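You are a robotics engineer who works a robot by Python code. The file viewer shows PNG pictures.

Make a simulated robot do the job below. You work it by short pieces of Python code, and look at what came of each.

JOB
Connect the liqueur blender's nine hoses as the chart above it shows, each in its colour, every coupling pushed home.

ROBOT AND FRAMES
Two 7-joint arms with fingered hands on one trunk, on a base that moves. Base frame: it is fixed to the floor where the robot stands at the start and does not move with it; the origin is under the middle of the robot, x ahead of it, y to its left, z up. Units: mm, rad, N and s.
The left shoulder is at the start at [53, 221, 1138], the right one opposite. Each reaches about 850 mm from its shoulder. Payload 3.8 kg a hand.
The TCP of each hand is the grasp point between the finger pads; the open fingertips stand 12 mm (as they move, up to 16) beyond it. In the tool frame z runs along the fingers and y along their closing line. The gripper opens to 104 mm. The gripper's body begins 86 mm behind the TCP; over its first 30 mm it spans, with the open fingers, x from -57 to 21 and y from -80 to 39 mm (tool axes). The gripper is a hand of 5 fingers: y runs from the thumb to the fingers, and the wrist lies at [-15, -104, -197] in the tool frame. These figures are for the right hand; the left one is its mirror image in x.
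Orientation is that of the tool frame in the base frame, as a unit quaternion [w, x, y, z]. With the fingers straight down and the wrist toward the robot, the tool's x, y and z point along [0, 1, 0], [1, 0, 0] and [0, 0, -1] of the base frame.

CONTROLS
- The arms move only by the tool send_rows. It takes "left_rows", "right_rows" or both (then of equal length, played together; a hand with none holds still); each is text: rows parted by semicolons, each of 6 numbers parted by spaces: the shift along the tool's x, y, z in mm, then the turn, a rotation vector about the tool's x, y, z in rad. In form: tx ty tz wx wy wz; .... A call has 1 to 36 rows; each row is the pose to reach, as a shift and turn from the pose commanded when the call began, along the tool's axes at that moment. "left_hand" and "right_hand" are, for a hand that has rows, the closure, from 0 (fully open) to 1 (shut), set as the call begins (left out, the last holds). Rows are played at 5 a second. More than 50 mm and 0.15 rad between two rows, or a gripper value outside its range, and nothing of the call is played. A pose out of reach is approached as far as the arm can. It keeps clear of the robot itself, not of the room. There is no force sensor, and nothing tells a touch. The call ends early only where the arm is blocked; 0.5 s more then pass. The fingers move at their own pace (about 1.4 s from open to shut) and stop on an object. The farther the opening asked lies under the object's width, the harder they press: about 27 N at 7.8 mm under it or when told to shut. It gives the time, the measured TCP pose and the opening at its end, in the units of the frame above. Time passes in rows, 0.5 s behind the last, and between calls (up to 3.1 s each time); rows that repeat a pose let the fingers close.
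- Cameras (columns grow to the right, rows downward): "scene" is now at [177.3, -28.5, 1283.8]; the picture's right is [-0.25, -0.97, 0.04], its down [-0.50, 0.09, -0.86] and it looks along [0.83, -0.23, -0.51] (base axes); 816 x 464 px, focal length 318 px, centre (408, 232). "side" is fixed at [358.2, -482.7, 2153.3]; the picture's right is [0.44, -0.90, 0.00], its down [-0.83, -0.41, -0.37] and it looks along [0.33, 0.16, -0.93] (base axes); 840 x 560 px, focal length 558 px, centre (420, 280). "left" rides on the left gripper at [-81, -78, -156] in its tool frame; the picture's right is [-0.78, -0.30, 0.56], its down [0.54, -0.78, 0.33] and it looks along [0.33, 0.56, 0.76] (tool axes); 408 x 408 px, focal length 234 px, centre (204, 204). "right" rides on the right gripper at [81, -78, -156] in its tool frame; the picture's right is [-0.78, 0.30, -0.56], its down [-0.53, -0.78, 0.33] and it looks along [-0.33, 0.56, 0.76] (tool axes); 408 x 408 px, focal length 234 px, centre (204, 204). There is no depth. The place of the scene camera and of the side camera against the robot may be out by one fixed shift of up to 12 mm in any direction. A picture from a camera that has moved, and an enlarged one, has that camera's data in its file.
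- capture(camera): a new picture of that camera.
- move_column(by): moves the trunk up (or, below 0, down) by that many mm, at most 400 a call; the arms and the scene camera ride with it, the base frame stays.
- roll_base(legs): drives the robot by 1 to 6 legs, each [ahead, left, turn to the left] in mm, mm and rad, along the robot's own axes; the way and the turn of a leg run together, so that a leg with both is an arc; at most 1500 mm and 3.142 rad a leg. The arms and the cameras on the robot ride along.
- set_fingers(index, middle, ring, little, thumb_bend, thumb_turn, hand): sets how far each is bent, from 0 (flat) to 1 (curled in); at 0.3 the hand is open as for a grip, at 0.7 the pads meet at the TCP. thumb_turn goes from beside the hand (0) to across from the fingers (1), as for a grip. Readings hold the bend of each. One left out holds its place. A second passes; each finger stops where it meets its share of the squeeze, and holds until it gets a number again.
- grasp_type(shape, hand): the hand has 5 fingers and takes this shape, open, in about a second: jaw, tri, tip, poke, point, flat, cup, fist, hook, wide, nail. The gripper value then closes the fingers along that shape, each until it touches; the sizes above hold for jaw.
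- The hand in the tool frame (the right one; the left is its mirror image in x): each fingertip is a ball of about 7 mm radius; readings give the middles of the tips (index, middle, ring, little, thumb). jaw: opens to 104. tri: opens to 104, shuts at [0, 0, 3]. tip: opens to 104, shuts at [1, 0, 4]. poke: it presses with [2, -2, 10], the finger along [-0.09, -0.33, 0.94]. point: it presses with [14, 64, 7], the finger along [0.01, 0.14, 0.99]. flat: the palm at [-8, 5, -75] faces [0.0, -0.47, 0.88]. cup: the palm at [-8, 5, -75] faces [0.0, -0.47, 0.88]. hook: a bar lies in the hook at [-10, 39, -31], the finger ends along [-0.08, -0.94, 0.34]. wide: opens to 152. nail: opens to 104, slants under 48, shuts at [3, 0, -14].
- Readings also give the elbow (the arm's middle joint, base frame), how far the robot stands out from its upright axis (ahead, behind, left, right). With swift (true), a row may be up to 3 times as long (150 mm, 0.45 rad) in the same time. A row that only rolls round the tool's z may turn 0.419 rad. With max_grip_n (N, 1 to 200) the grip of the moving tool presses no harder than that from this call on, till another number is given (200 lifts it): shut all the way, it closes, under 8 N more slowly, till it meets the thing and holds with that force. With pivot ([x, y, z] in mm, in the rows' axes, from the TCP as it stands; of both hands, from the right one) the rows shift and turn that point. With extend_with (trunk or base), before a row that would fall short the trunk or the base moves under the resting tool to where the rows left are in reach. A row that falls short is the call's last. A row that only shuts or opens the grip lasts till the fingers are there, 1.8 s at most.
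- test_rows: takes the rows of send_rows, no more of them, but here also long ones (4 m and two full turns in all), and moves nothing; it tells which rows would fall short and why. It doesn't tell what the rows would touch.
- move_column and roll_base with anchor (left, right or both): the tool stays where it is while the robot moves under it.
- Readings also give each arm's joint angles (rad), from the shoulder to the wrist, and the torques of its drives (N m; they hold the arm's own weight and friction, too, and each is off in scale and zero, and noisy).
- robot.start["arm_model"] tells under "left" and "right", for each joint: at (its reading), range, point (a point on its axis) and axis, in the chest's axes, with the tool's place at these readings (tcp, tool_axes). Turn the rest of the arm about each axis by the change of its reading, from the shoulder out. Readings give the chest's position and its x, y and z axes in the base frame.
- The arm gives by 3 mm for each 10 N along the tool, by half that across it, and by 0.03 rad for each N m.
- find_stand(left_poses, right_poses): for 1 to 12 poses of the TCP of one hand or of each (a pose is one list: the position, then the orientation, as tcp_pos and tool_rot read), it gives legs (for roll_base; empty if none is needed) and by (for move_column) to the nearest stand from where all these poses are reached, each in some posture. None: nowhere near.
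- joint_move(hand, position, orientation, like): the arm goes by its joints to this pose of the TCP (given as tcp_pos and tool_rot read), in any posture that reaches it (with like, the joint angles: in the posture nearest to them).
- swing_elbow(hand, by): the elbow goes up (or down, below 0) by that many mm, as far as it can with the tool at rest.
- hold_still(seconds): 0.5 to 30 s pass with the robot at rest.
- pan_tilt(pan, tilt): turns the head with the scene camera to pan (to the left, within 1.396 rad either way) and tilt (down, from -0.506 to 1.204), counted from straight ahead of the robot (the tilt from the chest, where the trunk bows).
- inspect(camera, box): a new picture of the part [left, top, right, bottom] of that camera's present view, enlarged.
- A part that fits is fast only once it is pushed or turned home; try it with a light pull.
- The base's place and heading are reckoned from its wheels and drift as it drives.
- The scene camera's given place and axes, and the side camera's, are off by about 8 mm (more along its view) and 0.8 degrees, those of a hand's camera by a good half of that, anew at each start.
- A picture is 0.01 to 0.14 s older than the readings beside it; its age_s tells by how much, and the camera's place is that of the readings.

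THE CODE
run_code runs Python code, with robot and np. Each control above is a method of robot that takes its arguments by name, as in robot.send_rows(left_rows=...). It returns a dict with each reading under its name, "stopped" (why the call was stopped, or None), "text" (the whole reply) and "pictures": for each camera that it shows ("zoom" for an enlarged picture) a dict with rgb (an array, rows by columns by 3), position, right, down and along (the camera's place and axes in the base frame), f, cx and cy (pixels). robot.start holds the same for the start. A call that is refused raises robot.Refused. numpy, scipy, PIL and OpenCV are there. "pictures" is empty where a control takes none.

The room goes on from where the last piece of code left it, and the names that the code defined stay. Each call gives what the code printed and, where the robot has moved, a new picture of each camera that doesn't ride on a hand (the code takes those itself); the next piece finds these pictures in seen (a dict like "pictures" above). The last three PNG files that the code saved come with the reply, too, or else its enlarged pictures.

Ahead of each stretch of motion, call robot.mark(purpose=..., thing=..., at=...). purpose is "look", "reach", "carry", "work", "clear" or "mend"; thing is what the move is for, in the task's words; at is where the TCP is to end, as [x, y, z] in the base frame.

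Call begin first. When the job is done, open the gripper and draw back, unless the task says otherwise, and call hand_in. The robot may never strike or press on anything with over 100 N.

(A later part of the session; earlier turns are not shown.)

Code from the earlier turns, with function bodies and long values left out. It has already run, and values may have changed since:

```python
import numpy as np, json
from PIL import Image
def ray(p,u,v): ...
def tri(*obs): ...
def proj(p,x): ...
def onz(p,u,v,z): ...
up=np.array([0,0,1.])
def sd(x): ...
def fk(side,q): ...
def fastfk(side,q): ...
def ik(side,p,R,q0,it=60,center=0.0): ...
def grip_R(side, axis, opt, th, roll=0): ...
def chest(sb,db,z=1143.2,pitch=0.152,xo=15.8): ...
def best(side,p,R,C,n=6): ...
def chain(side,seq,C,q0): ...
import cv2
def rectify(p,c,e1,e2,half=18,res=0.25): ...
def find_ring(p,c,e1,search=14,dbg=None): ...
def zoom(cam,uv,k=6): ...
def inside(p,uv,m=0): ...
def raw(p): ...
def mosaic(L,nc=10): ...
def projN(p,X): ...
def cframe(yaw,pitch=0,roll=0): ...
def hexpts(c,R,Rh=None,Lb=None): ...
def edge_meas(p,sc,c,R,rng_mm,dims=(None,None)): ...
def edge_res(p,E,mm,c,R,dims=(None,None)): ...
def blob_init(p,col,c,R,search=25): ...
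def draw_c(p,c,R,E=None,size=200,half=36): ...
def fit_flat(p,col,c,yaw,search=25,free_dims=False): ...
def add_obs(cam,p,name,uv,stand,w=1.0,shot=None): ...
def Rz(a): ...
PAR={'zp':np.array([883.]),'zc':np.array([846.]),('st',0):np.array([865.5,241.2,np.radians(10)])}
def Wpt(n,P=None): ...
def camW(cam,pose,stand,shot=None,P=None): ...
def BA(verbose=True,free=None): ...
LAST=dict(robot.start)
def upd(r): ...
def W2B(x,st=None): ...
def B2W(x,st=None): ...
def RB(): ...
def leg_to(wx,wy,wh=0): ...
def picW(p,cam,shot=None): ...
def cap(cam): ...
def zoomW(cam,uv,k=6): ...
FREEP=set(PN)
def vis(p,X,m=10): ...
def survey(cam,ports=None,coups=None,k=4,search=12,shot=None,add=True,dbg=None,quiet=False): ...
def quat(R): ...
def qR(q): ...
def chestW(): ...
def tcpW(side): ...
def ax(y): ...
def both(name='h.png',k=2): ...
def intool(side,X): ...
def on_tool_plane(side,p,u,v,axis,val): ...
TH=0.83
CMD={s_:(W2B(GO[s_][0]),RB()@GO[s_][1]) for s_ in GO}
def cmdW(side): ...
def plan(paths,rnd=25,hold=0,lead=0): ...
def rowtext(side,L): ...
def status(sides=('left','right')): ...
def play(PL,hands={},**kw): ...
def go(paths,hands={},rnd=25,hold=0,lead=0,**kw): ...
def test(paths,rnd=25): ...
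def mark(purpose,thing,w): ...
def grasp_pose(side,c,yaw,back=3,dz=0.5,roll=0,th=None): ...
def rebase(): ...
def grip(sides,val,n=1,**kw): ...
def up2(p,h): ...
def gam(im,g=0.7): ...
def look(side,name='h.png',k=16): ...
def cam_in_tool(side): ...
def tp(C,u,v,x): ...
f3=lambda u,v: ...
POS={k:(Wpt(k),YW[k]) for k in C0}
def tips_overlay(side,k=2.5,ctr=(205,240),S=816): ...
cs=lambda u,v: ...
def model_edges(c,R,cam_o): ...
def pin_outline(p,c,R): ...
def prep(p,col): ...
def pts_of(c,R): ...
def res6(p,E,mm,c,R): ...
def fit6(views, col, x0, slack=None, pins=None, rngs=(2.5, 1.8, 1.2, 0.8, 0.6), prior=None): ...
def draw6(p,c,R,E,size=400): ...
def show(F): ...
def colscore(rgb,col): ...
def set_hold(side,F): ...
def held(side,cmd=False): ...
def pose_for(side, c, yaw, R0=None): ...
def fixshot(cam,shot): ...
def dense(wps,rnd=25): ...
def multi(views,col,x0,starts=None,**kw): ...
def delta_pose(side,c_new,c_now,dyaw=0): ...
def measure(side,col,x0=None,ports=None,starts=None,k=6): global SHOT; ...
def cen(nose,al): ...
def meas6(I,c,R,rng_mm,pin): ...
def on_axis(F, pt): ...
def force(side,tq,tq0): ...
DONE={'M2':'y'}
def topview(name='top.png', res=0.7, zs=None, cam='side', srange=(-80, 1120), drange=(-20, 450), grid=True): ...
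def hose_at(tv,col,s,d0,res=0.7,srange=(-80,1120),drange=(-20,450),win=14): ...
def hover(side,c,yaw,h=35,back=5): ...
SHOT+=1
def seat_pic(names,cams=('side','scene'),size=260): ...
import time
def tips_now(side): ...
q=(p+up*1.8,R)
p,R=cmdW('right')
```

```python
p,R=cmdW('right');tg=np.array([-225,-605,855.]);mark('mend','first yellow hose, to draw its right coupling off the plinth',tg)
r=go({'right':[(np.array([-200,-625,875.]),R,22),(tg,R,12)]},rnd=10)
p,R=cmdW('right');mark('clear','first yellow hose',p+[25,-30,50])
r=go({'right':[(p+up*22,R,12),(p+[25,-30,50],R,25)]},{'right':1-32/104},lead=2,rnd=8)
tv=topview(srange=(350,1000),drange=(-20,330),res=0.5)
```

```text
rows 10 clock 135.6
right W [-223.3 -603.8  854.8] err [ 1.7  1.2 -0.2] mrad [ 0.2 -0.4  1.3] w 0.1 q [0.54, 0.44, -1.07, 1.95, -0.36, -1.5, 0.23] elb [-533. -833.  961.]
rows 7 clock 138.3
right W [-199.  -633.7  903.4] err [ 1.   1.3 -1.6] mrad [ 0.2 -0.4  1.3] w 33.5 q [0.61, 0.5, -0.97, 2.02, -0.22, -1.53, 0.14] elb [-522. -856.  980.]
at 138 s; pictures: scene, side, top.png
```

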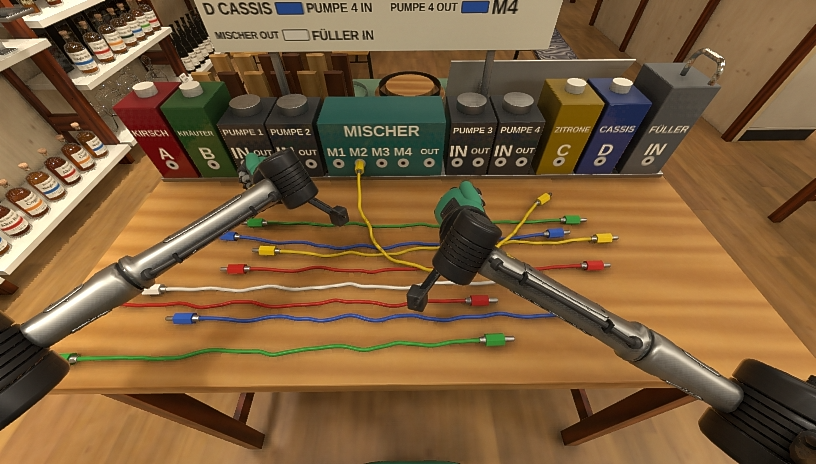

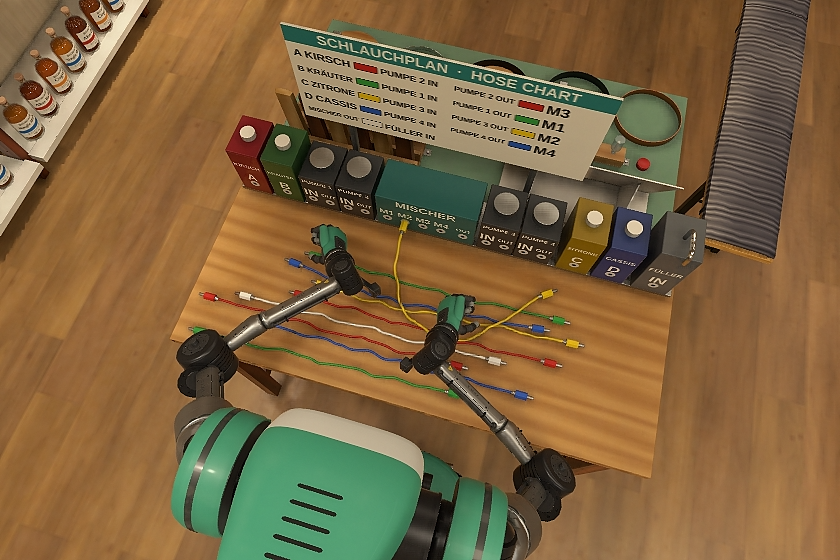

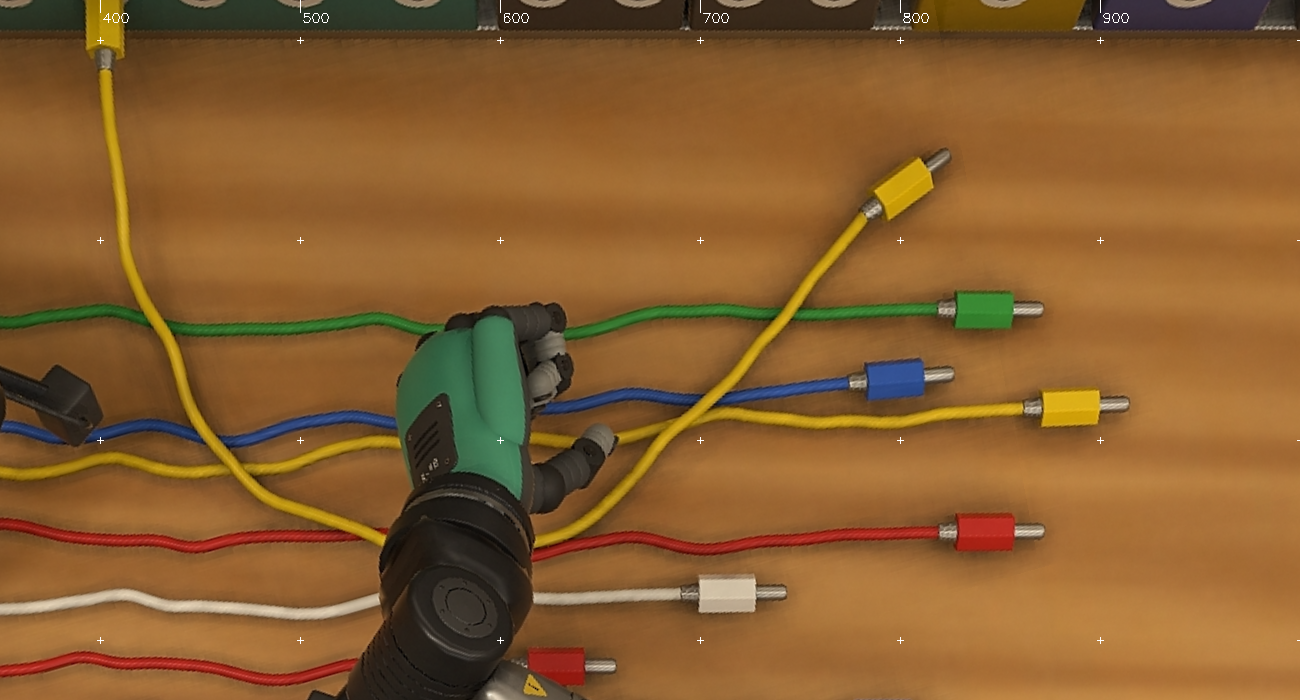

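```python
LYING=set();ZC=PAR['zc'][0]
def locate(name,c=None,yaw=None,cams=('side','scene'),search=25,ims=None):
    c=np.array(POS[name][0] if c is None else c,float);c[2]=ZC;yaw=POS[name][1] if yaw is None else yaw;res=[]
    for cam in cams:
        full=cap(cam)
        if not vis(full,c,5): continue
        p=zoomW(cam,proj(full,c),6)
        try:
            u=blob_init(p,name[0],c,cframe(yaw),search);c1=onz(p,u[0],u[1],ZC)
            F=multi([p],name[0],np.r_[c1,yaw,0,0],starts=[(0,0,0),(0.2,0,0),(-0.2,0,0)],pins=[True],prior=np.array([6,6,0.05,.4,.02,.05]))
        except Exception as ex: print(cam,'failed',ex);continue
        print(name,cam,F['c'],round(np.degrees(F['x'][3]),1),F['good']);res.append(F)
        if ims is not None: ims.append(cv2.resize(F['ims'][0],(300,300)))
    F=max(res,key=lambda F:F['good'][0])
    if F['good'][0]>60: POS[name]=(F['c'].copy(),F['x'][3])
    else: print('  NOT SURE',name)
    return POS[name]
ims=[];locate('y1R',[-74,-801,ZC],np.radians(-50),ims=ims);Image.fromarray(np.hstack(ims)).save('c.png')
ZG={'left':850.5,'right':851.3}
def gpose(side,name,back=7.3):
    c,yaw=POS[name];R=grip_R(side,ax(yaw),'B',TH);p=c-back*ax(yaw);p[2]=ZG[side]+(c[2]-ZC);return p,R
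def hpose(side,name,h=30): p,R=gpose(side,name);return p+up*h-ax(POS[name][1])*4,R
h=hpose('right','y1R');mark('reach','first yellow hose, right coupling',h[0])
r=go({'right':[h]},{'right':1-30/104})
def hover_check(side,name,ims):
    global SHOT
    SHOT+=1;g=survey(side,coups=[],search=6,quiet=True)
    if g: fixshot(side,SHOT)
    c,yaw=POS[name];full=cap(side);z=picW(zoom(side,proj(full,c),5),side,SHOT)
    F=multi([z],name[0],np.r_[c,yaw,0,0],starts=[(0,0,0),(0.08,0,0),(-0.08,0,0)],prior=np.array([4,4,1.0,.2,.03,.05]))
    print(name,'hand camera',F['c'],round(np.degrees(F['x'][3]),1),F['good'],'shift',F['c']-c,list(g));ims.append(cv2.resize(F['ims'][0],(400,400)));return F
ims=[];Fh=hover_check('right','y1R',ims);Image.fromarray(np.hstack(ims)).save('h.png')
```

```text
y1R side [ -75.8 -799.2  849.8] -53.5 [176]
y1R scene [ -74.8 -800.   849.8] -54.0 [150]
rows 8 clock 140.4
right W [ -81.3 -788.8  881.8] err [1.2 1.3 0.5] mrad [1.9 4.2 0. ] w 27.9 q [0.68, 0.75, -0.78, 1.68, 0.13, -0.97, -0.06] elb [-526. -919. 1022.]
y1R hand camera [ -75.3 -799.8  849.3] -53.7 [121] shift [ 0.5 -0.6 -0.5] ['3I', '3O', '4I', 'D', 'F']
at 140 s; pictures: scene, side, c.png, h.png
```

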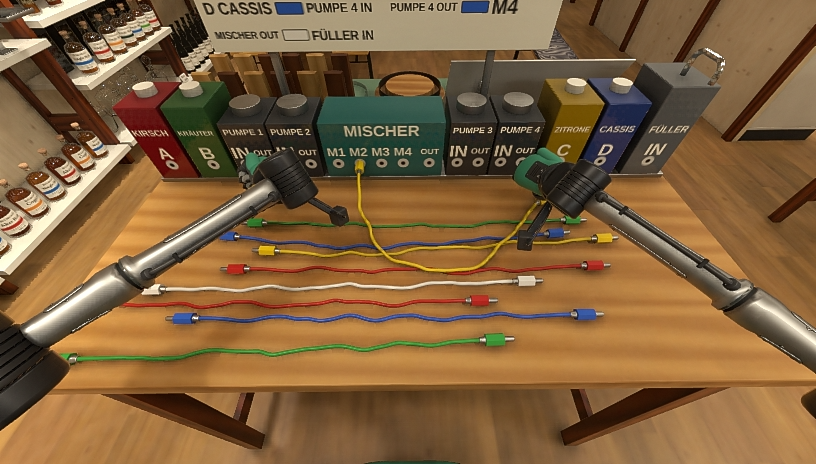

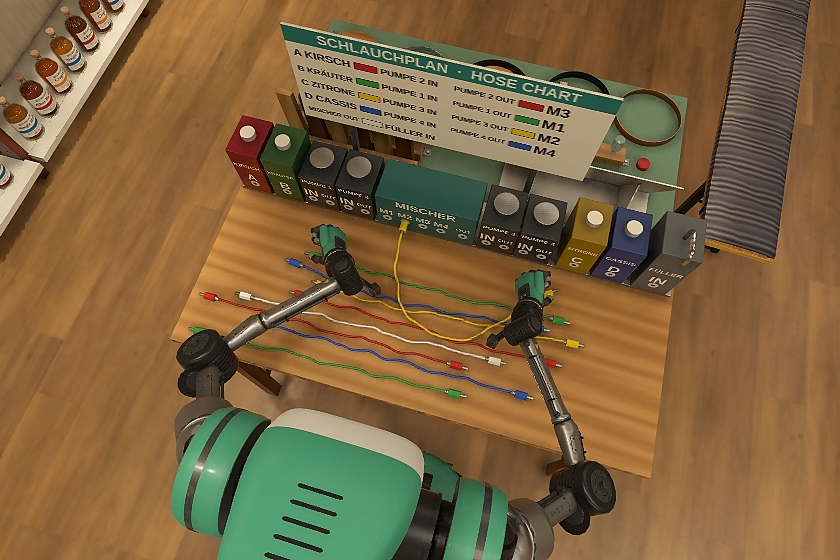

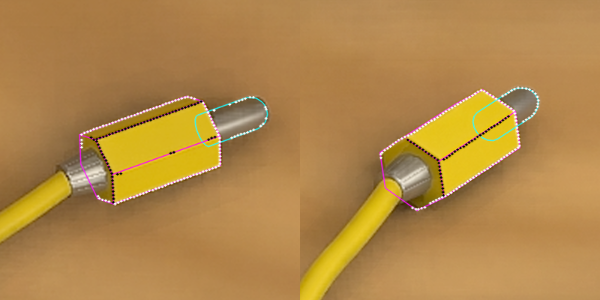

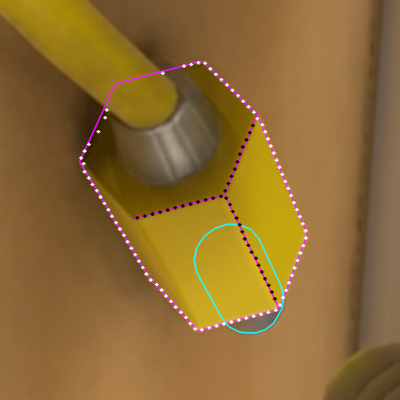

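```python
POS['y1R']=(np.r_[Fh['c'][:2],ZC],Fh['x'][3])
gp,gR=gpose('right','y1R');mark('reach','first yellow hose, right coupling',gp)
r=go({'right':[(gp-[0.8,0.8,0],gR,12)]})
r=grip(['right'],1.0,n=6,max_grip_n=7);print(LAST['right_fingertips'])
def in_hand(side,name,x0=None):
    z=zoomW(side,(204,246),6);x0=np.r_[POS[name][0],POS[name][1],0,0] if x0 is None else x0
    F=multi([z],name[0],x0);F['z']=z;show(F);print('   in tool',intool(side,F['c']));set_hold(side,F);return F
def pics(Fs,name='h.png',S=450): Image.fromarray(np.hstack([im for F in Fs for im in(cv2.resize(F['ims'][0],(S,S)),gam(up2(F['z'],S)))])).save(name)
F=in_hand('right','y1R');pics([F])
```

```text
rows 3 clock 141.4
right W [ -77.9 -794.4  852.3] err [2.5 0.3 1. ] mrad [1.9 4.2 3.8] w 27.9 q [0.66, 0.73, -0.82, 1.61, 0.08, -0.89, -0.02] elb [-528. -916. 1018.]
rows 6 clock 143.3
right W [ -77.8 -794.5  852.3] err [2.6 0.3 1. ] mrad [ 1.1 -0.6  4.5] w 12.1 q [0.66, 0.73, -0.82, 1.61, 0.08, -0.89, -0.02] elb [-526. -913. 1018.]
[[0.9, 13.6, 4.6], [-9.5, -2.6, -53.1], [-25.7, -6.0, -62.0], [-36.6, -7.0, -67.6], [-0.3, -16.7, 3.0]]
c [ -77.3 -800.5  850.5] ypr [-51.7   0.1   3.9] sd [0.7 0.4 0.2] [0.5 0.2 0.7] shift [] good [66]
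   in tool [-2.2 -3.3  5. ]
at 143 s; pictures: scene, side, h.png
```

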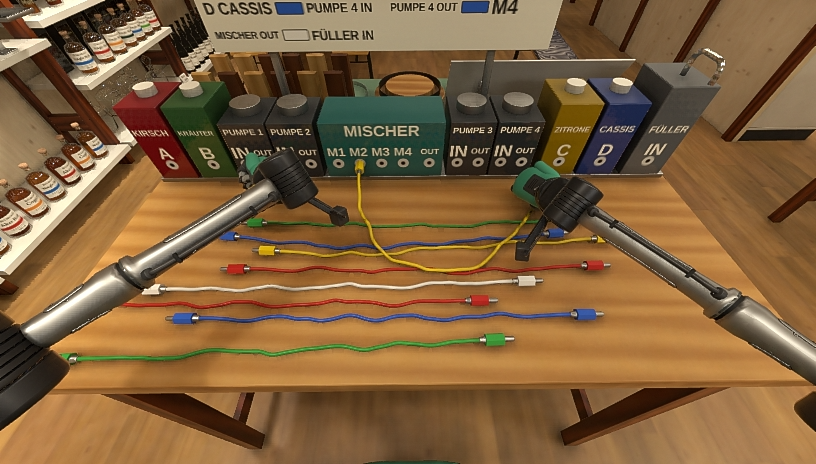

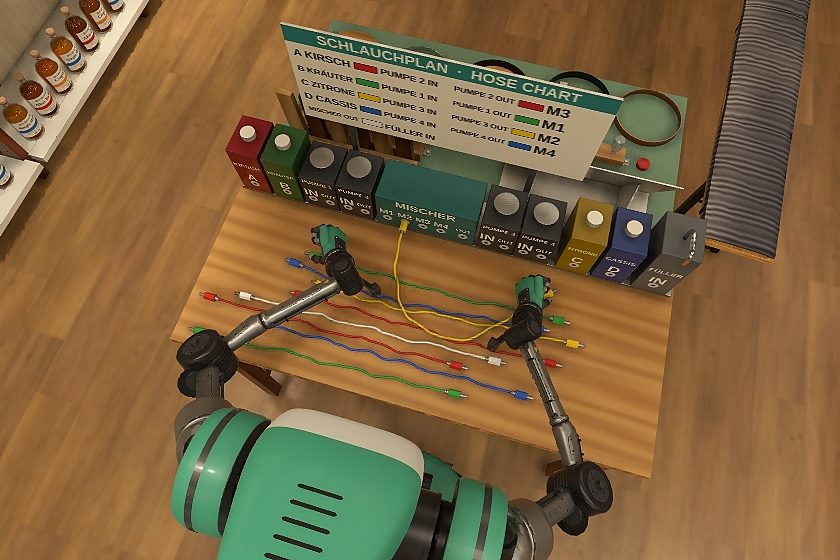

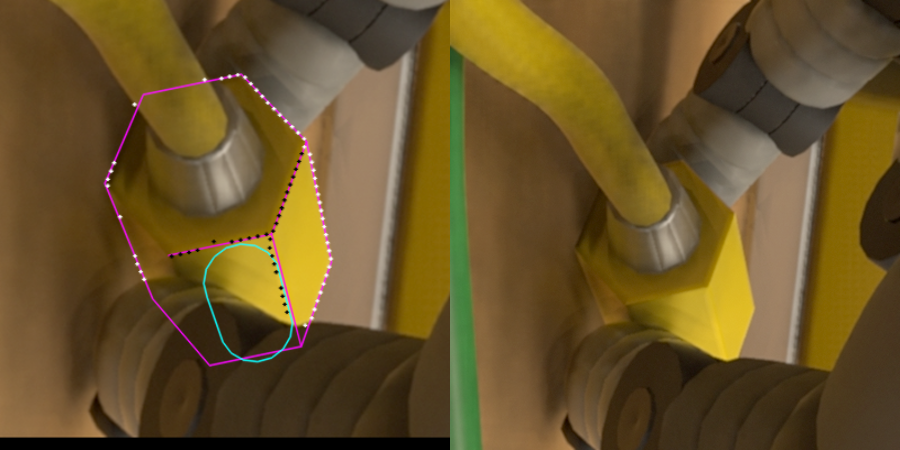

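```python
pt=Wpt('3O');p,R=cmdW('right')
pre=pose_for('right',pt+[-46,0,-2],0);mid=pose_for('right',pt+[-80,-25,0],-0.12)
path={'right':[(p+up*22,R,14),(*mid,32),(*pre,20)]}
mark('carry','first yellow hose, right coupling to PUMPE 3 OUT',pre[0])
r=go(path,{'right':1.0},rnd=15,max_grip_n=10);print(LAST['right_fingertips'])
F=measure('right','y');print('centre-port',F['c']-pt,'nose',F['c']+26*F['R'][:,0]-pt);pics([F])
```

```text
rows 13 clock 146.4
right W [ -49.7 -663.3  891. ] err [ 1.4  0.8 -0.4] mrad [0.5 0.4 1. ] w 11.1 q [1.04, 0.77, -1.15, 1.42, 1.49, -0.5, -1.47] elb [-476. -920. 1079.]
[[0.6, 13.4, 4.4], [-9.5, -3.2, -56.4], [-25.2, -5.5, -63.4], [-36.5, -5.8, -68.7], [1.3, -16.2, 3.4]]
right ['A', 'B', '1I', '1O', '2I', '2O', 'M3', 'M4', '4I'] [ 1.3 -1.8  1.3 -2.6  1.3 -3. ] c [ -44.1 -664.9  888.9] ypr [-0.9 -1.   8.9] sd [0.6 0.3 0.1] [0.4 0.2 0.6] shift [] good [65]
   in tool [-2.3 -1.4  5.6]
centre-port [-44.1   2.6  -2.8] nose [-18.1   2.2  -3.2]
at 146 s; pictures: scene, side, h.png
```

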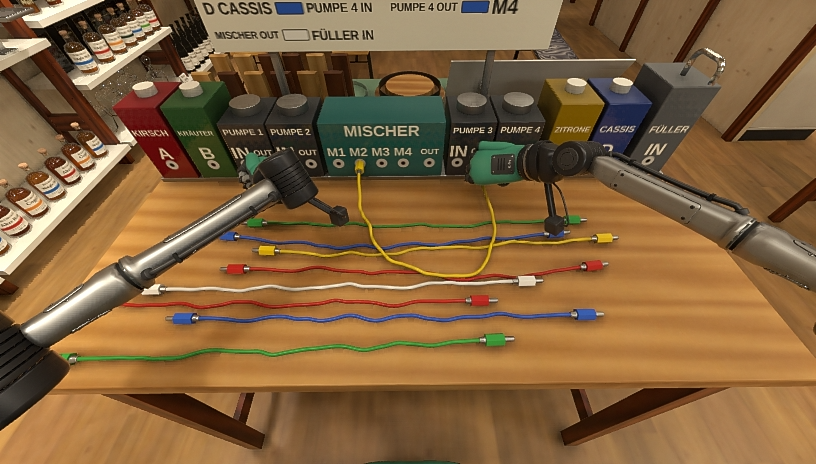

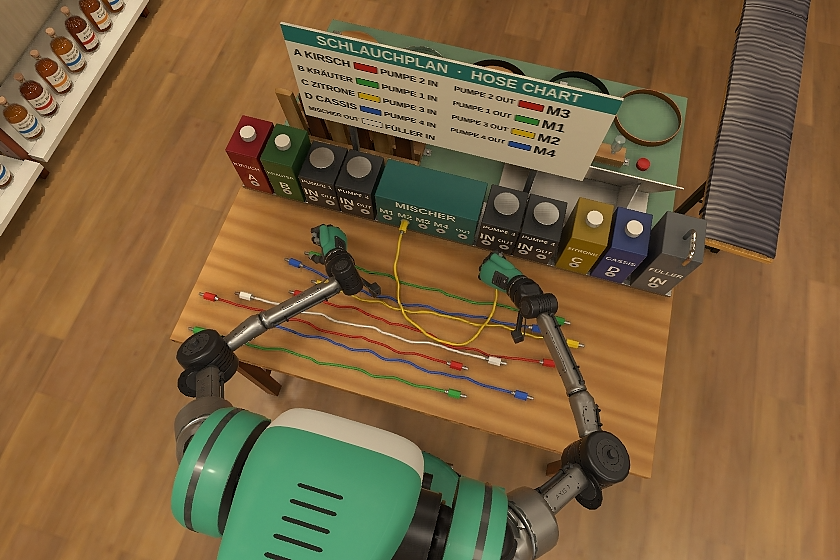

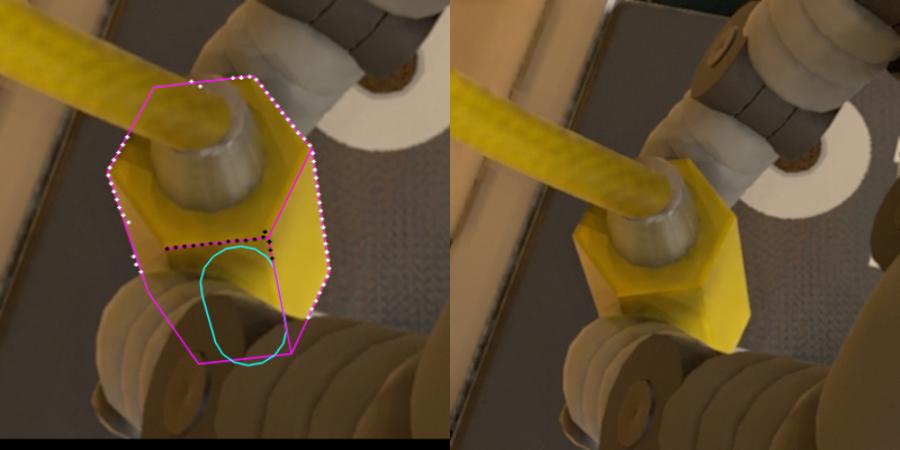

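```python
t=time.time();SD=BA(verbose=1);print(time.time()-t)
pt=Wpt('3O');z=picW(F['z']['rawp'],'right',SHOT);F=multi([z],'y',F['x']);F['z']=z;show(F);print(intool('right',F['c']),F['c']-pt)
def feed_path(side,F,pt):
    cn=F['c'];al=F['x'][4];dyw=-F['x'][3]
    cen=lambda nose,a:pt+[nose-26*np.cos(a),0,-26*np.sin(a)]
    ws=[(*delta_pose(side,cen(-7,al),cn,dyw),8),(*delta_pose(side,cen(0.5,al),cn,dyw),3.5)]
    if abs(al)>0.09: ws.append((*delta_pose(side,cen(2,al/2),cn,dyw),3))
    return ws+[(*delta_pose(side,cen(4.5,0),cn,dyw),3)]
set_hold('right',F);ws=feed_path('right',F,pt);mark('work','first yellow hose, right coupling into PUMPE 3 OUT',ws[-1][0])
r=go({'right':ws},rnd=2);print(LAST['right_fingertips'],LAST['right_joint torques']);TQ={'right':np.array(LAST['right_joint torques'])}
F=measure('right','y');print('centre-port',F['c']-pt,'nose',F['c']+26*F['R'][:,0]-pt);pics([F])
```

```text
('left', 8) 1 9 rms mm 0.22 max 0.61 F [ 0.  -0.7 -0.2  0.5  0.2 -1.2]
('left', 9) 1 9 rms mm 0.08 max 0.22 F [-0.2  0.6 -0.2 -1.  -1.   1.4]
('left', 10) 1 10 rms mm 0.07 max 0.13 F [ 0.4 -0.3 -0.1  0.2  2.1 -1.3]
('left', 11) 1 9 rms mm 0.05 max 0.10 F [-0.2  0.2  0.2 -1.5 -0.8 -0.1]
('right', 12) 1 5 rms mm 0.23 max 0.47 4O [-0.2  0.6  0.4 -1.  -0.9  0.3]
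('left', 12) 1 7 rms mm 0.17 max 0.39 r1L [-0.6 -0.4 -0.1  4.7 -2.   3.2]
('right', 13) 1 5 rms mm 0.05 max 0.06 D [ 0.2  0.1 -0.1  0.2  1.3  1. ]
('right', 14) 1 9 rms mm 0.08 max 0.18 A [ 0.4 -0.5  0.5 -0.9  0.5 -0.5]
zp [890.7] [0.8]
zc [848.9] [0.8]
('st', 0) [873.5 231.9   9.8] [0.8 0.9 0.1]
('cam', 'scene') [-2.  -1.9 -0.4 13.   1.9  8.6] [0.7 0.9 0.6 1.1 1.3 1. ]
('cam', 'side') [ 6.3  4.3 -3.5  3.5  6.9  5.5] [2.4 3.2 0.9 2.3 1.7 1.4]
('cam', 'left') [ 1.7 -0.4 -3.5 -7.6 -4.8  0.4] [0.8 0.3 0.3 1.2 0.9 0.9]
('cam', 'right') [-3.4 -1.5  3.6 -4.2  6.1  4.2] [0.8 0.4 0.4 1.4 1.2 1. ]
('st', 1) [871.5 234.    9.7] [0.6 0.5 0.1]
7.029873371124268
c [ -44.4 -665.   888.1] ypr [-0.9 -1.2  8.9] sd [0.6 0.3 0.1] [0.4 0.2 0.6] shift [] good [66]
[-2.1 -1.4  6.6] [-44.4   2.9  -2.6]
rows 6 clock 148.0
right W [ -28.7 -665.1  893.3] err [ 0.4  2.1 -0.7] mrad [2.5 3.9 1.2] w 11.6 q [1.08, 0.7, -1.14, 1.29, 1.61, -0.54, -1.61] elb [-464. -903. 1079.]
[[1.4, 11.7, 4.5], [-8.6, -3.1, -57.7], [-25.0, -5.1, -64.1], [-37.7, -6.8, -69.5], [1.5, -15.3, 2.9]] [18.51, 2.33, 9.48, 3.22, -0.09, 1.62, -0.15]
right ['A', 'B', '1I', '1O', '2I', '2O', 'M3', 'M4', 'MO', '4I'] [-0.6 -0.1 -0.3  2.2 -2.2  0.8] c [ -25.8 -666.8  890.6] ypr [-2.3  0.7 12.2] sd [0.6 0.2 0.1] [0.4 0.2 0.5] shift [] good [70]
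   in tool [-0.  -1.7  4. ]
centre-port [-25.8   1.   -0.1] nose [ 0.2 -0.   0.2]
at 148 s; pictures: scene, side, h.png
```

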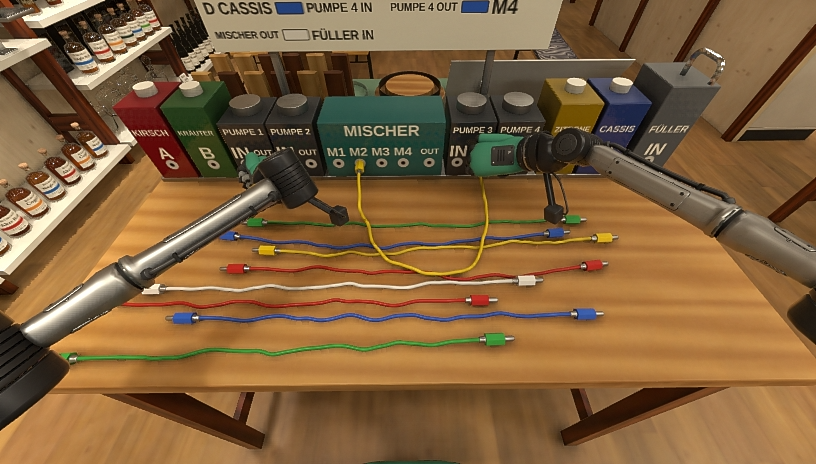

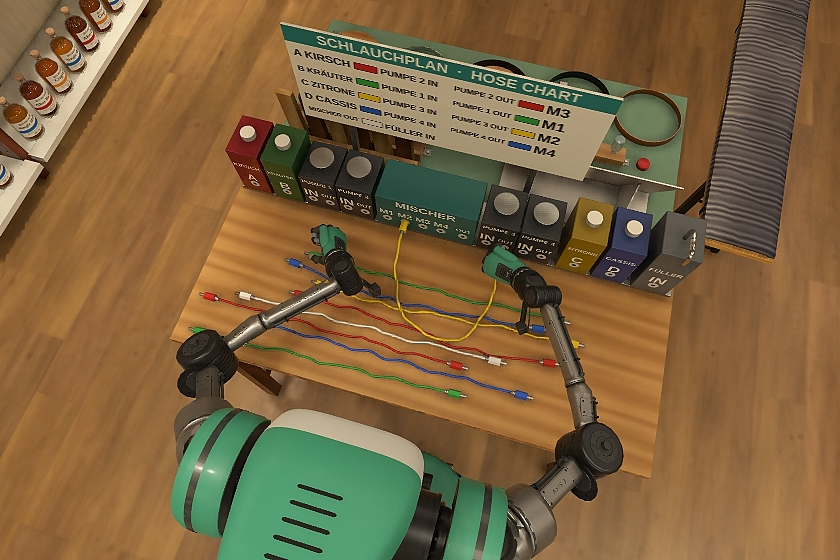

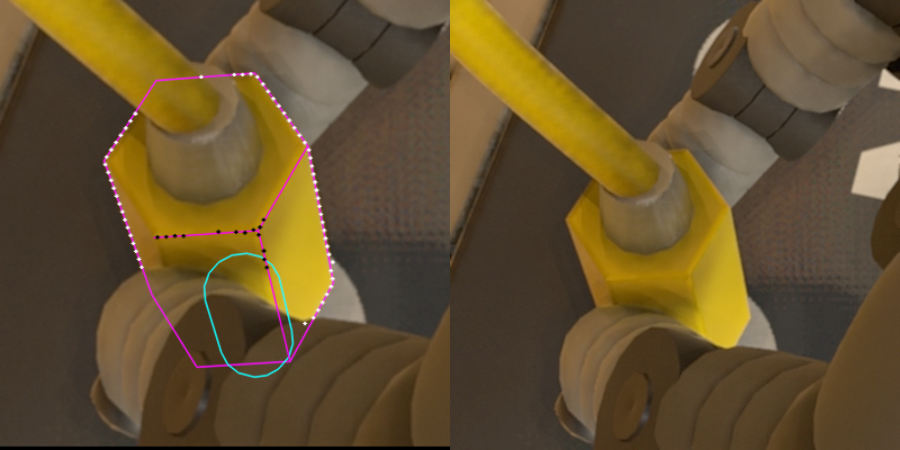

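```python
set_hold('right',F);p,R=cmdW('right');mark('work','first yellow hose, right coupling into PUMPE 3 OUT',p+[21,0,0])
r=go({'right':[(p+[12,-1,0],R,4)]},{'right':1.0},lead=2,max_grip_n=26);print(LAST['right_fingertips'],force('right',LAST['right_joint torques'],TQ['right']))
F=measure('right','y');print('centre-port',F['c']-pt,'on axis',on_axis(F,pt));pics([F])
```

```text
rows 6 clock 149.4
right W [ -23.  -665.   893.4] err [-5.9  3.2 -0.6] mrad [3.7 5.6 3.9] w 10.2 q [1.08, 0.67, -1.13, 1.24, 1.63, -0.56, -1.66] elb [-458. -897. 1082.]
[[0.8, 11.4, 4.4], [-9.2, -2.5, -58.3], [-25.2, -4.0, -64.3], [-36.2, -6.3, -69.6], [2.9, -14.2, 1.8]] [ 9.   0.4 -1.2]
right ['B', '1I', '1O', '2I', '2O', 'M3', 'M4', 'MO', '4I'] [-0.3 -0.9  0.1  2.7 -2.   1.1] c [ -21.1 -666.9  890.9] ypr [-2.7  0.3 17.9] sd [0.6 0.3 0.2] [0.4 0.3 0.5] shift [] good [68]
   in tool [ 0.5 -1.9  3.1]
centre-port [-21.1   1.    0.2] on axis [-22.6   0.4   0.6]
at 149 s; pictures: scene, side, h.png
```

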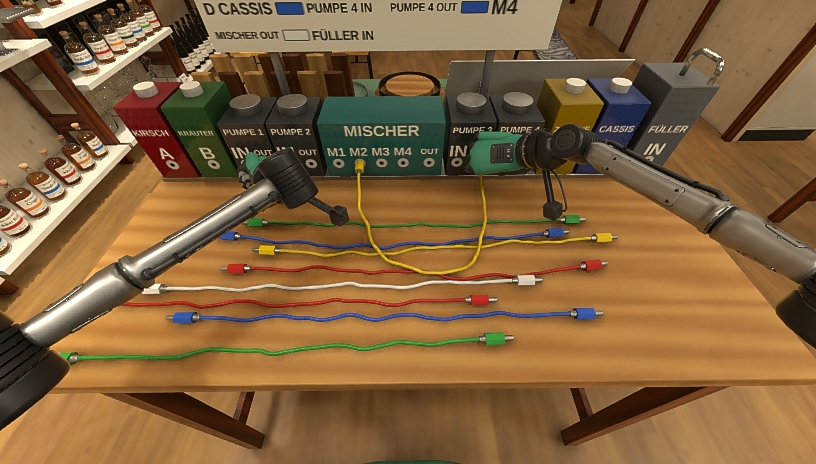

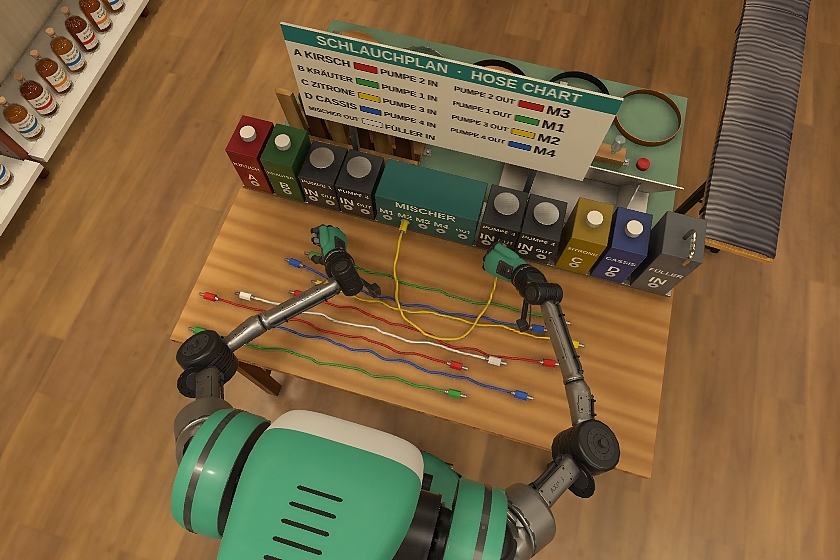

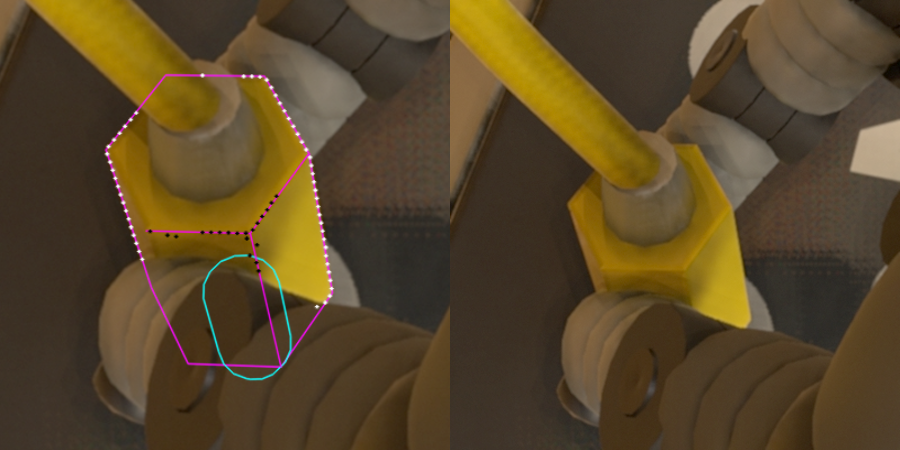

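```python
p,R=cmdW('right')
r=go({'right':[(p+[11.5,-0.5,0],R,4)]});print(LAST['right_fingertips'],force('right',LAST['right_joint torques'],TQ['right']))
e=tcpW('right')[0]-cmdW('right')[0];p,R=cmdW('right')
r=go({'right':[(p+[e[0]-1,1,0],R,8)]})
x0=F['x'].copy();x0[:3]=pt+[-15,0,0]
F=measure('right','y',x0);print('centre-port',F['c']-pt,'on axis',on_axis(F,pt));pics([F])
```

```text
rows 3 clock 150.4
right W [ -15.6 -665.8  893.6] err [-10.    2.9  -0.4] mrad [ 2.5 10.2  7.5] w 10.9 q [1.09, 0.64, -1.12, 1.18, 1.66, -0.59, -1.7] elb [-452. -887. 1081.]
[[2.0, 9.9, 2.9], [-9.4, -1.2, -58.9], [-25.2, -4.0, -64.3], [-37.0, -5.7, -70.7], [3.1, -15.2, 2.7]] [21.5  1.4 -3. ]
rows 2 clock 151.1
right W [ -17.8 -664.5  893.6] err [-1.2  3.2 -0.4] mrad [-0.3  2.3  2.1] w 10.7 q [1.08, 0.66, -1.12, 1.22, 1.63, -0.57, -1.67] elb [-456. -892. 1079.]
right ['B', '1I', '1O', '2I', '2O', 'M3', 'M4', 'MO', '4I'] [-0.7  0.1  0.   0.8 -2.1  1.9] c [ -15.6 -668.1  891.1] ypr [-0.3  0.  22.1] sd [0.6 0.4 0.2] [0.6 0.3 0.6] shift [] good [71]
   in tool [ 0.3 -3.5  3.4]
centre-port [-15.6  -0.2   0.4] on axis [-14.8   0.1   0.2]
at 151 s; pictures: scene, side, h.png
```

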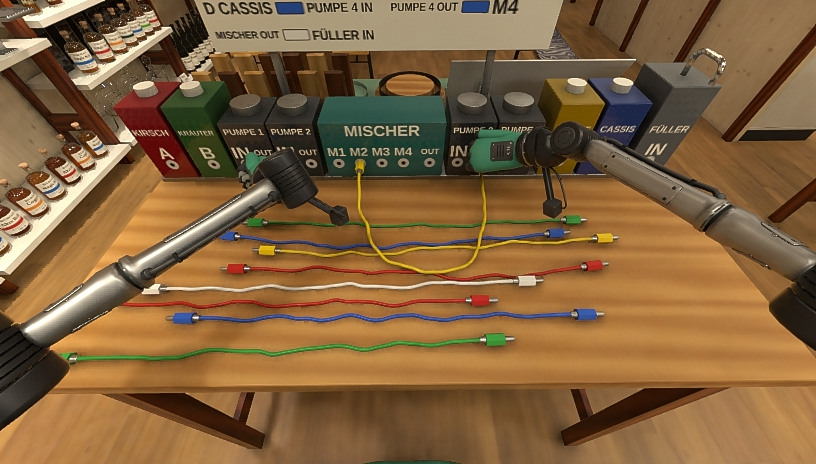

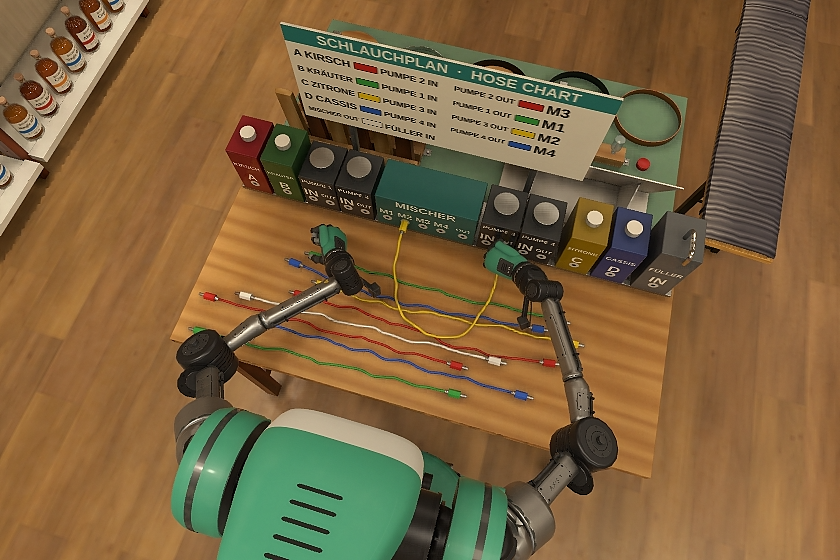

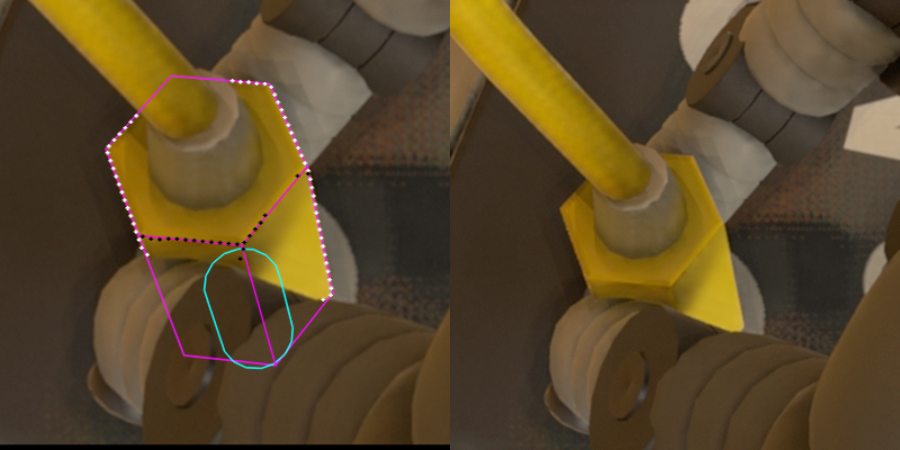

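```python
FREEP.discard('3O');DONE['3O']='y';ZC=PAR['zc'][0]
for k in POS: POS[k]=(np.r_[POS[k][0][:2],ZC],POS[k][1])
ims=[];locate('g1R',ims=ims,search=12);Fh=hover_check('left','g1L',ims);POS['g1L']=(np.r_[Fh['c'][:2],ZC],Fh['x'][3])
Image.fromarray(np.hstack([cv2.resize(i,(300,300)) for i in ims])).save('c.png')
def retreat(side,h=55):
    p,R=cmdW(side);sg=1 if side=='left' else -1
    return [(p+[-10,0,22],R,12),(p+[-65,sg*15,h],Rz(sg*0.2)@R,35)]
def reach(side,name,stop=False):
    g=gpose(side,name);h=hpose(side,name,32);return [(*h,40)] if stop else [(*h,40),(*g,10)]
def seq(paths,leads={},rnd=15):
    # each hand at its own pace; the one that is done first waits at the start, so both arrive together
    PL={s:[cmdW(s)]*leads.get(s,0)+plan({s:w},rnd)[s] for s,w in paths.items()};n=max(len(L) for L in PL.values())
    return {s:([cmdW(s)]*(n-len(L))+L) for s,L in PL.items()}
def check(PL):
    n=len(next(iter(PL.values())));k=max(1,int(np.ceil(n/36)))
    r=robot.test_rows(**{s+'_rows':rowtext(s,L[::-k][::-1]) for s,L in PL.items()});t=r['text'].split('\nleft fingertips')[0].split('\nright fingertips')[0];print(n,'rows:',t);return 'every row is in reach' in t
PL=seq({'left':[(*hpose('left','g1L',25),20),(*gpose('left','g1L'),10)],'right':retreat('right')+reach('right','g1R')},{'right':2})
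if check(PL):
    mark('reach','first green hose, both couplings',PL['right'][-1][0])
    r=play(PL,{'left':1-30/104,'right':1-30/104},max_grip_n=7);print(LAST['left_fingertips'],LAST['right_fingertips'])
    a,b=both(k=1)
```

```text
g1R side [-125.6 -839.4  848.9] -96.8 [10]
g1R scene [-135.  -841.4  848.9] -89.7 [201]
g1L hand camera [-136.  -209.1  848.4] 90.1 [103] shift [ 0.2 -0.6 -0.5] ['1I', '1O', '2I', '2O']
22 rows: every row is in reach
rows 22 clock 156.8
left W [-135.8 -216.3  851.3] err [0.2 0.1 0.8] mrad [-0.7 -3.1 -1.8] w 30.9 q [0.78, 0.62, -0.99, 1.58, -0.1, -1.53, 0.5] elb [-495. -144. 1019.]
right W [-134.  -833.1  851.8] err [1.  1.  0.5] mrad [ 2.3 -1.9  5.3] w 32.0 q [0.79, 0.68, -1.0, 1.58, -0.07, -1.48, 0.5] elb [-499. -899. 1027.]
[[-0.8, 22.0, 3.9], [8.8, -4.1, -46.7], [24.9, -7.5, -55.3], [36.3, -7.4, -61.6], [0.1, -22.8, 2.8]] [[0.3, 22.5, 4.6], [-8.3, -3.6, -48.4], [-24.8, -7.0, -55.1], [-36.4, -8.4, -61.8], [-0.5, -22.8, 2.8]]
at 157 s; pictures: scene, side, c.png, h.png
```

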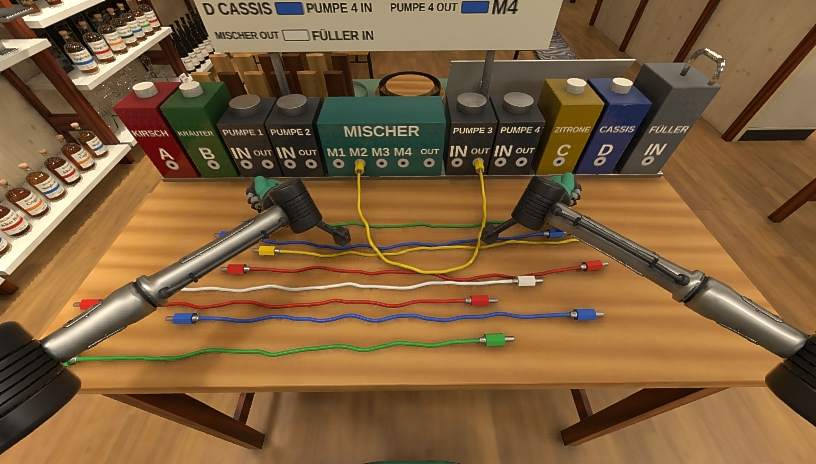

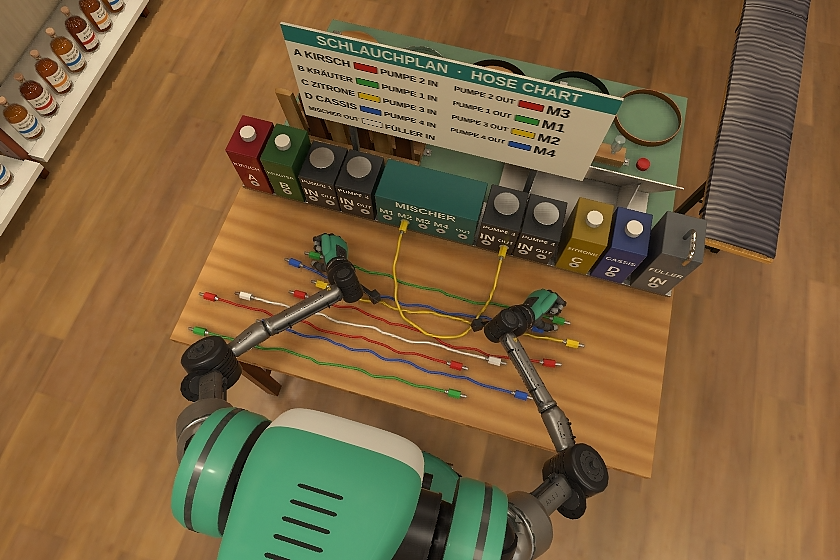

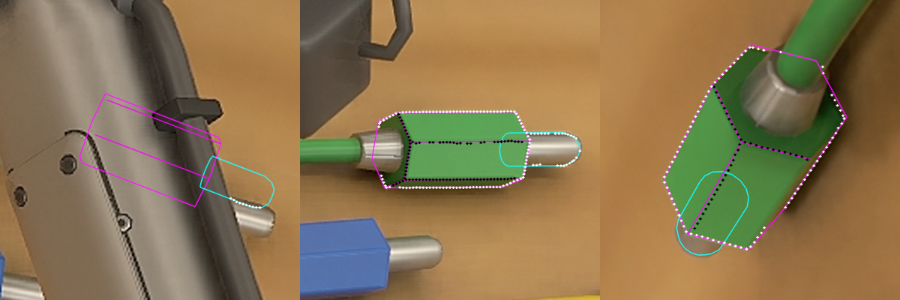

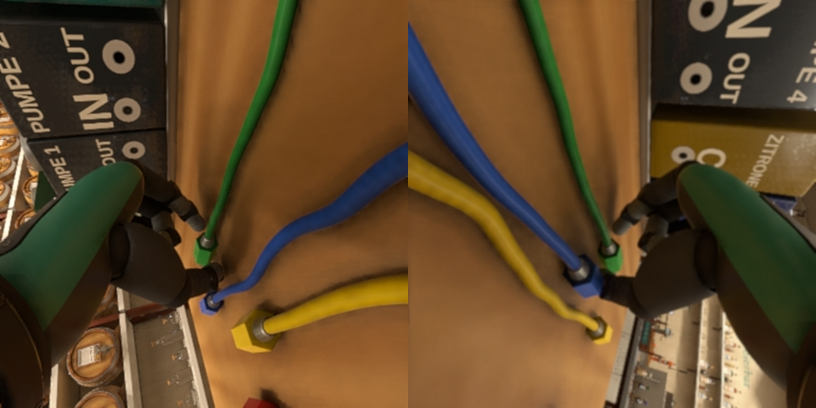

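```python
r=grip(['left','right'],1.0,n=7,max_grip_n=7);print(LAST['left_fingertips'],LAST['right_fingertips'])
FL=in_hand('left','g1L');FR=in_hand('right','g1R');pics([FL,FR],S=400)
def seat(names,cams=('side','scene'),name='seat.png'):
    rows=[];out={}
    for cam in cams:
        full=cap(cam);L=[]
        for n in names:
            pt=Wpt(n);p=zoomW(cam,proj(full,pt+[-15,0,0]),7)
            Fs=[]
            for x_ in(-14.6,-18,-21.5):
                try: Fs.append(multi([p],DONE[n],np.r_[pt+[x_,0,0],0,0,0.],starts=[(0,0,-0.35),(0,0,0),(0,0,0.35)],rngs=(2,1.2,0.8,0.6),prior=np.array([6,0.7,0.05,.02,.02,.6])))
                except Exception as ex: pass
            F=max(Fs,key=lambda F:F['good'][0]);out[n,cam]=(round(float(F['c'][0]),1),F['good'][0]);im=cv2.resize(F['ims'][0],(240,240));cv2.putText(im,n,(4,16),0,0.6,(255,255,255),2);L.append(im)
        rows.append(np.hstack(L))
    Image.fromarray(np.vstack(rows)).save(name);print(out);return out
_=seat(['M2','3O'])
```

```text
rows 7 clock 159.1
left W [-135.8 -216.   851.5] err [0.2 0.4 1. ] mrad [-0.7 -3.1 -1.8] w 16.2 q [0.78, 0.62, -0.99, 1.58, -0.1, -1.53, 0.5] elb [-495. -145. 1017.]
right W [-134.1 -833.   851.8] err [1.  1.1 0.5] mrad [ 2.4 -0.8  7.9] w 14.8 q [0.79, 0.68, -1.0, 1.58, -0.07, -1.48, 0.5] elb [-499. -899. 1027.]
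[[-0.8, 14.8, 4.1], [7.0, -3.4, -58.4], [24.9, -6.1, -64.9], [37.0, -5.9, -70.2], [0.4, -14.6, 3.7]] [[-0.8, 14.8, 3.9], [-8.0, -3.0, -54.5], [-24.9, -7.0, -60.9], [-35.5, -6.4, -66.8], [-0.7, -17.1, 2.7]]
c [-134.2 -209.7  849. ] ypr [89.9 -0.1 -1.2] sd [0.3 0.6 0.2] [0.5 0.2 0.6] shift [] good [80]
   in tool [2.4 1.6 6.3]
c [-134.8 -840.7  848.3] ypr [-88.1  -0.3   4.9] sd [0.3 0.7 0.2] [0.5 0.2 0.6] shift [] good [83]
   in tool [-2.7 -0.8  8. ]
{('M2', 'side'): (-14.5, 144), ('3O', 'side'): (-14.4, 141), ('M2', 'scene'): (-13.3, 131), ('3O', 'scene'): (-13.4, 107)}
at 159 s; pictures: scene, side, h.png, seat.png
```

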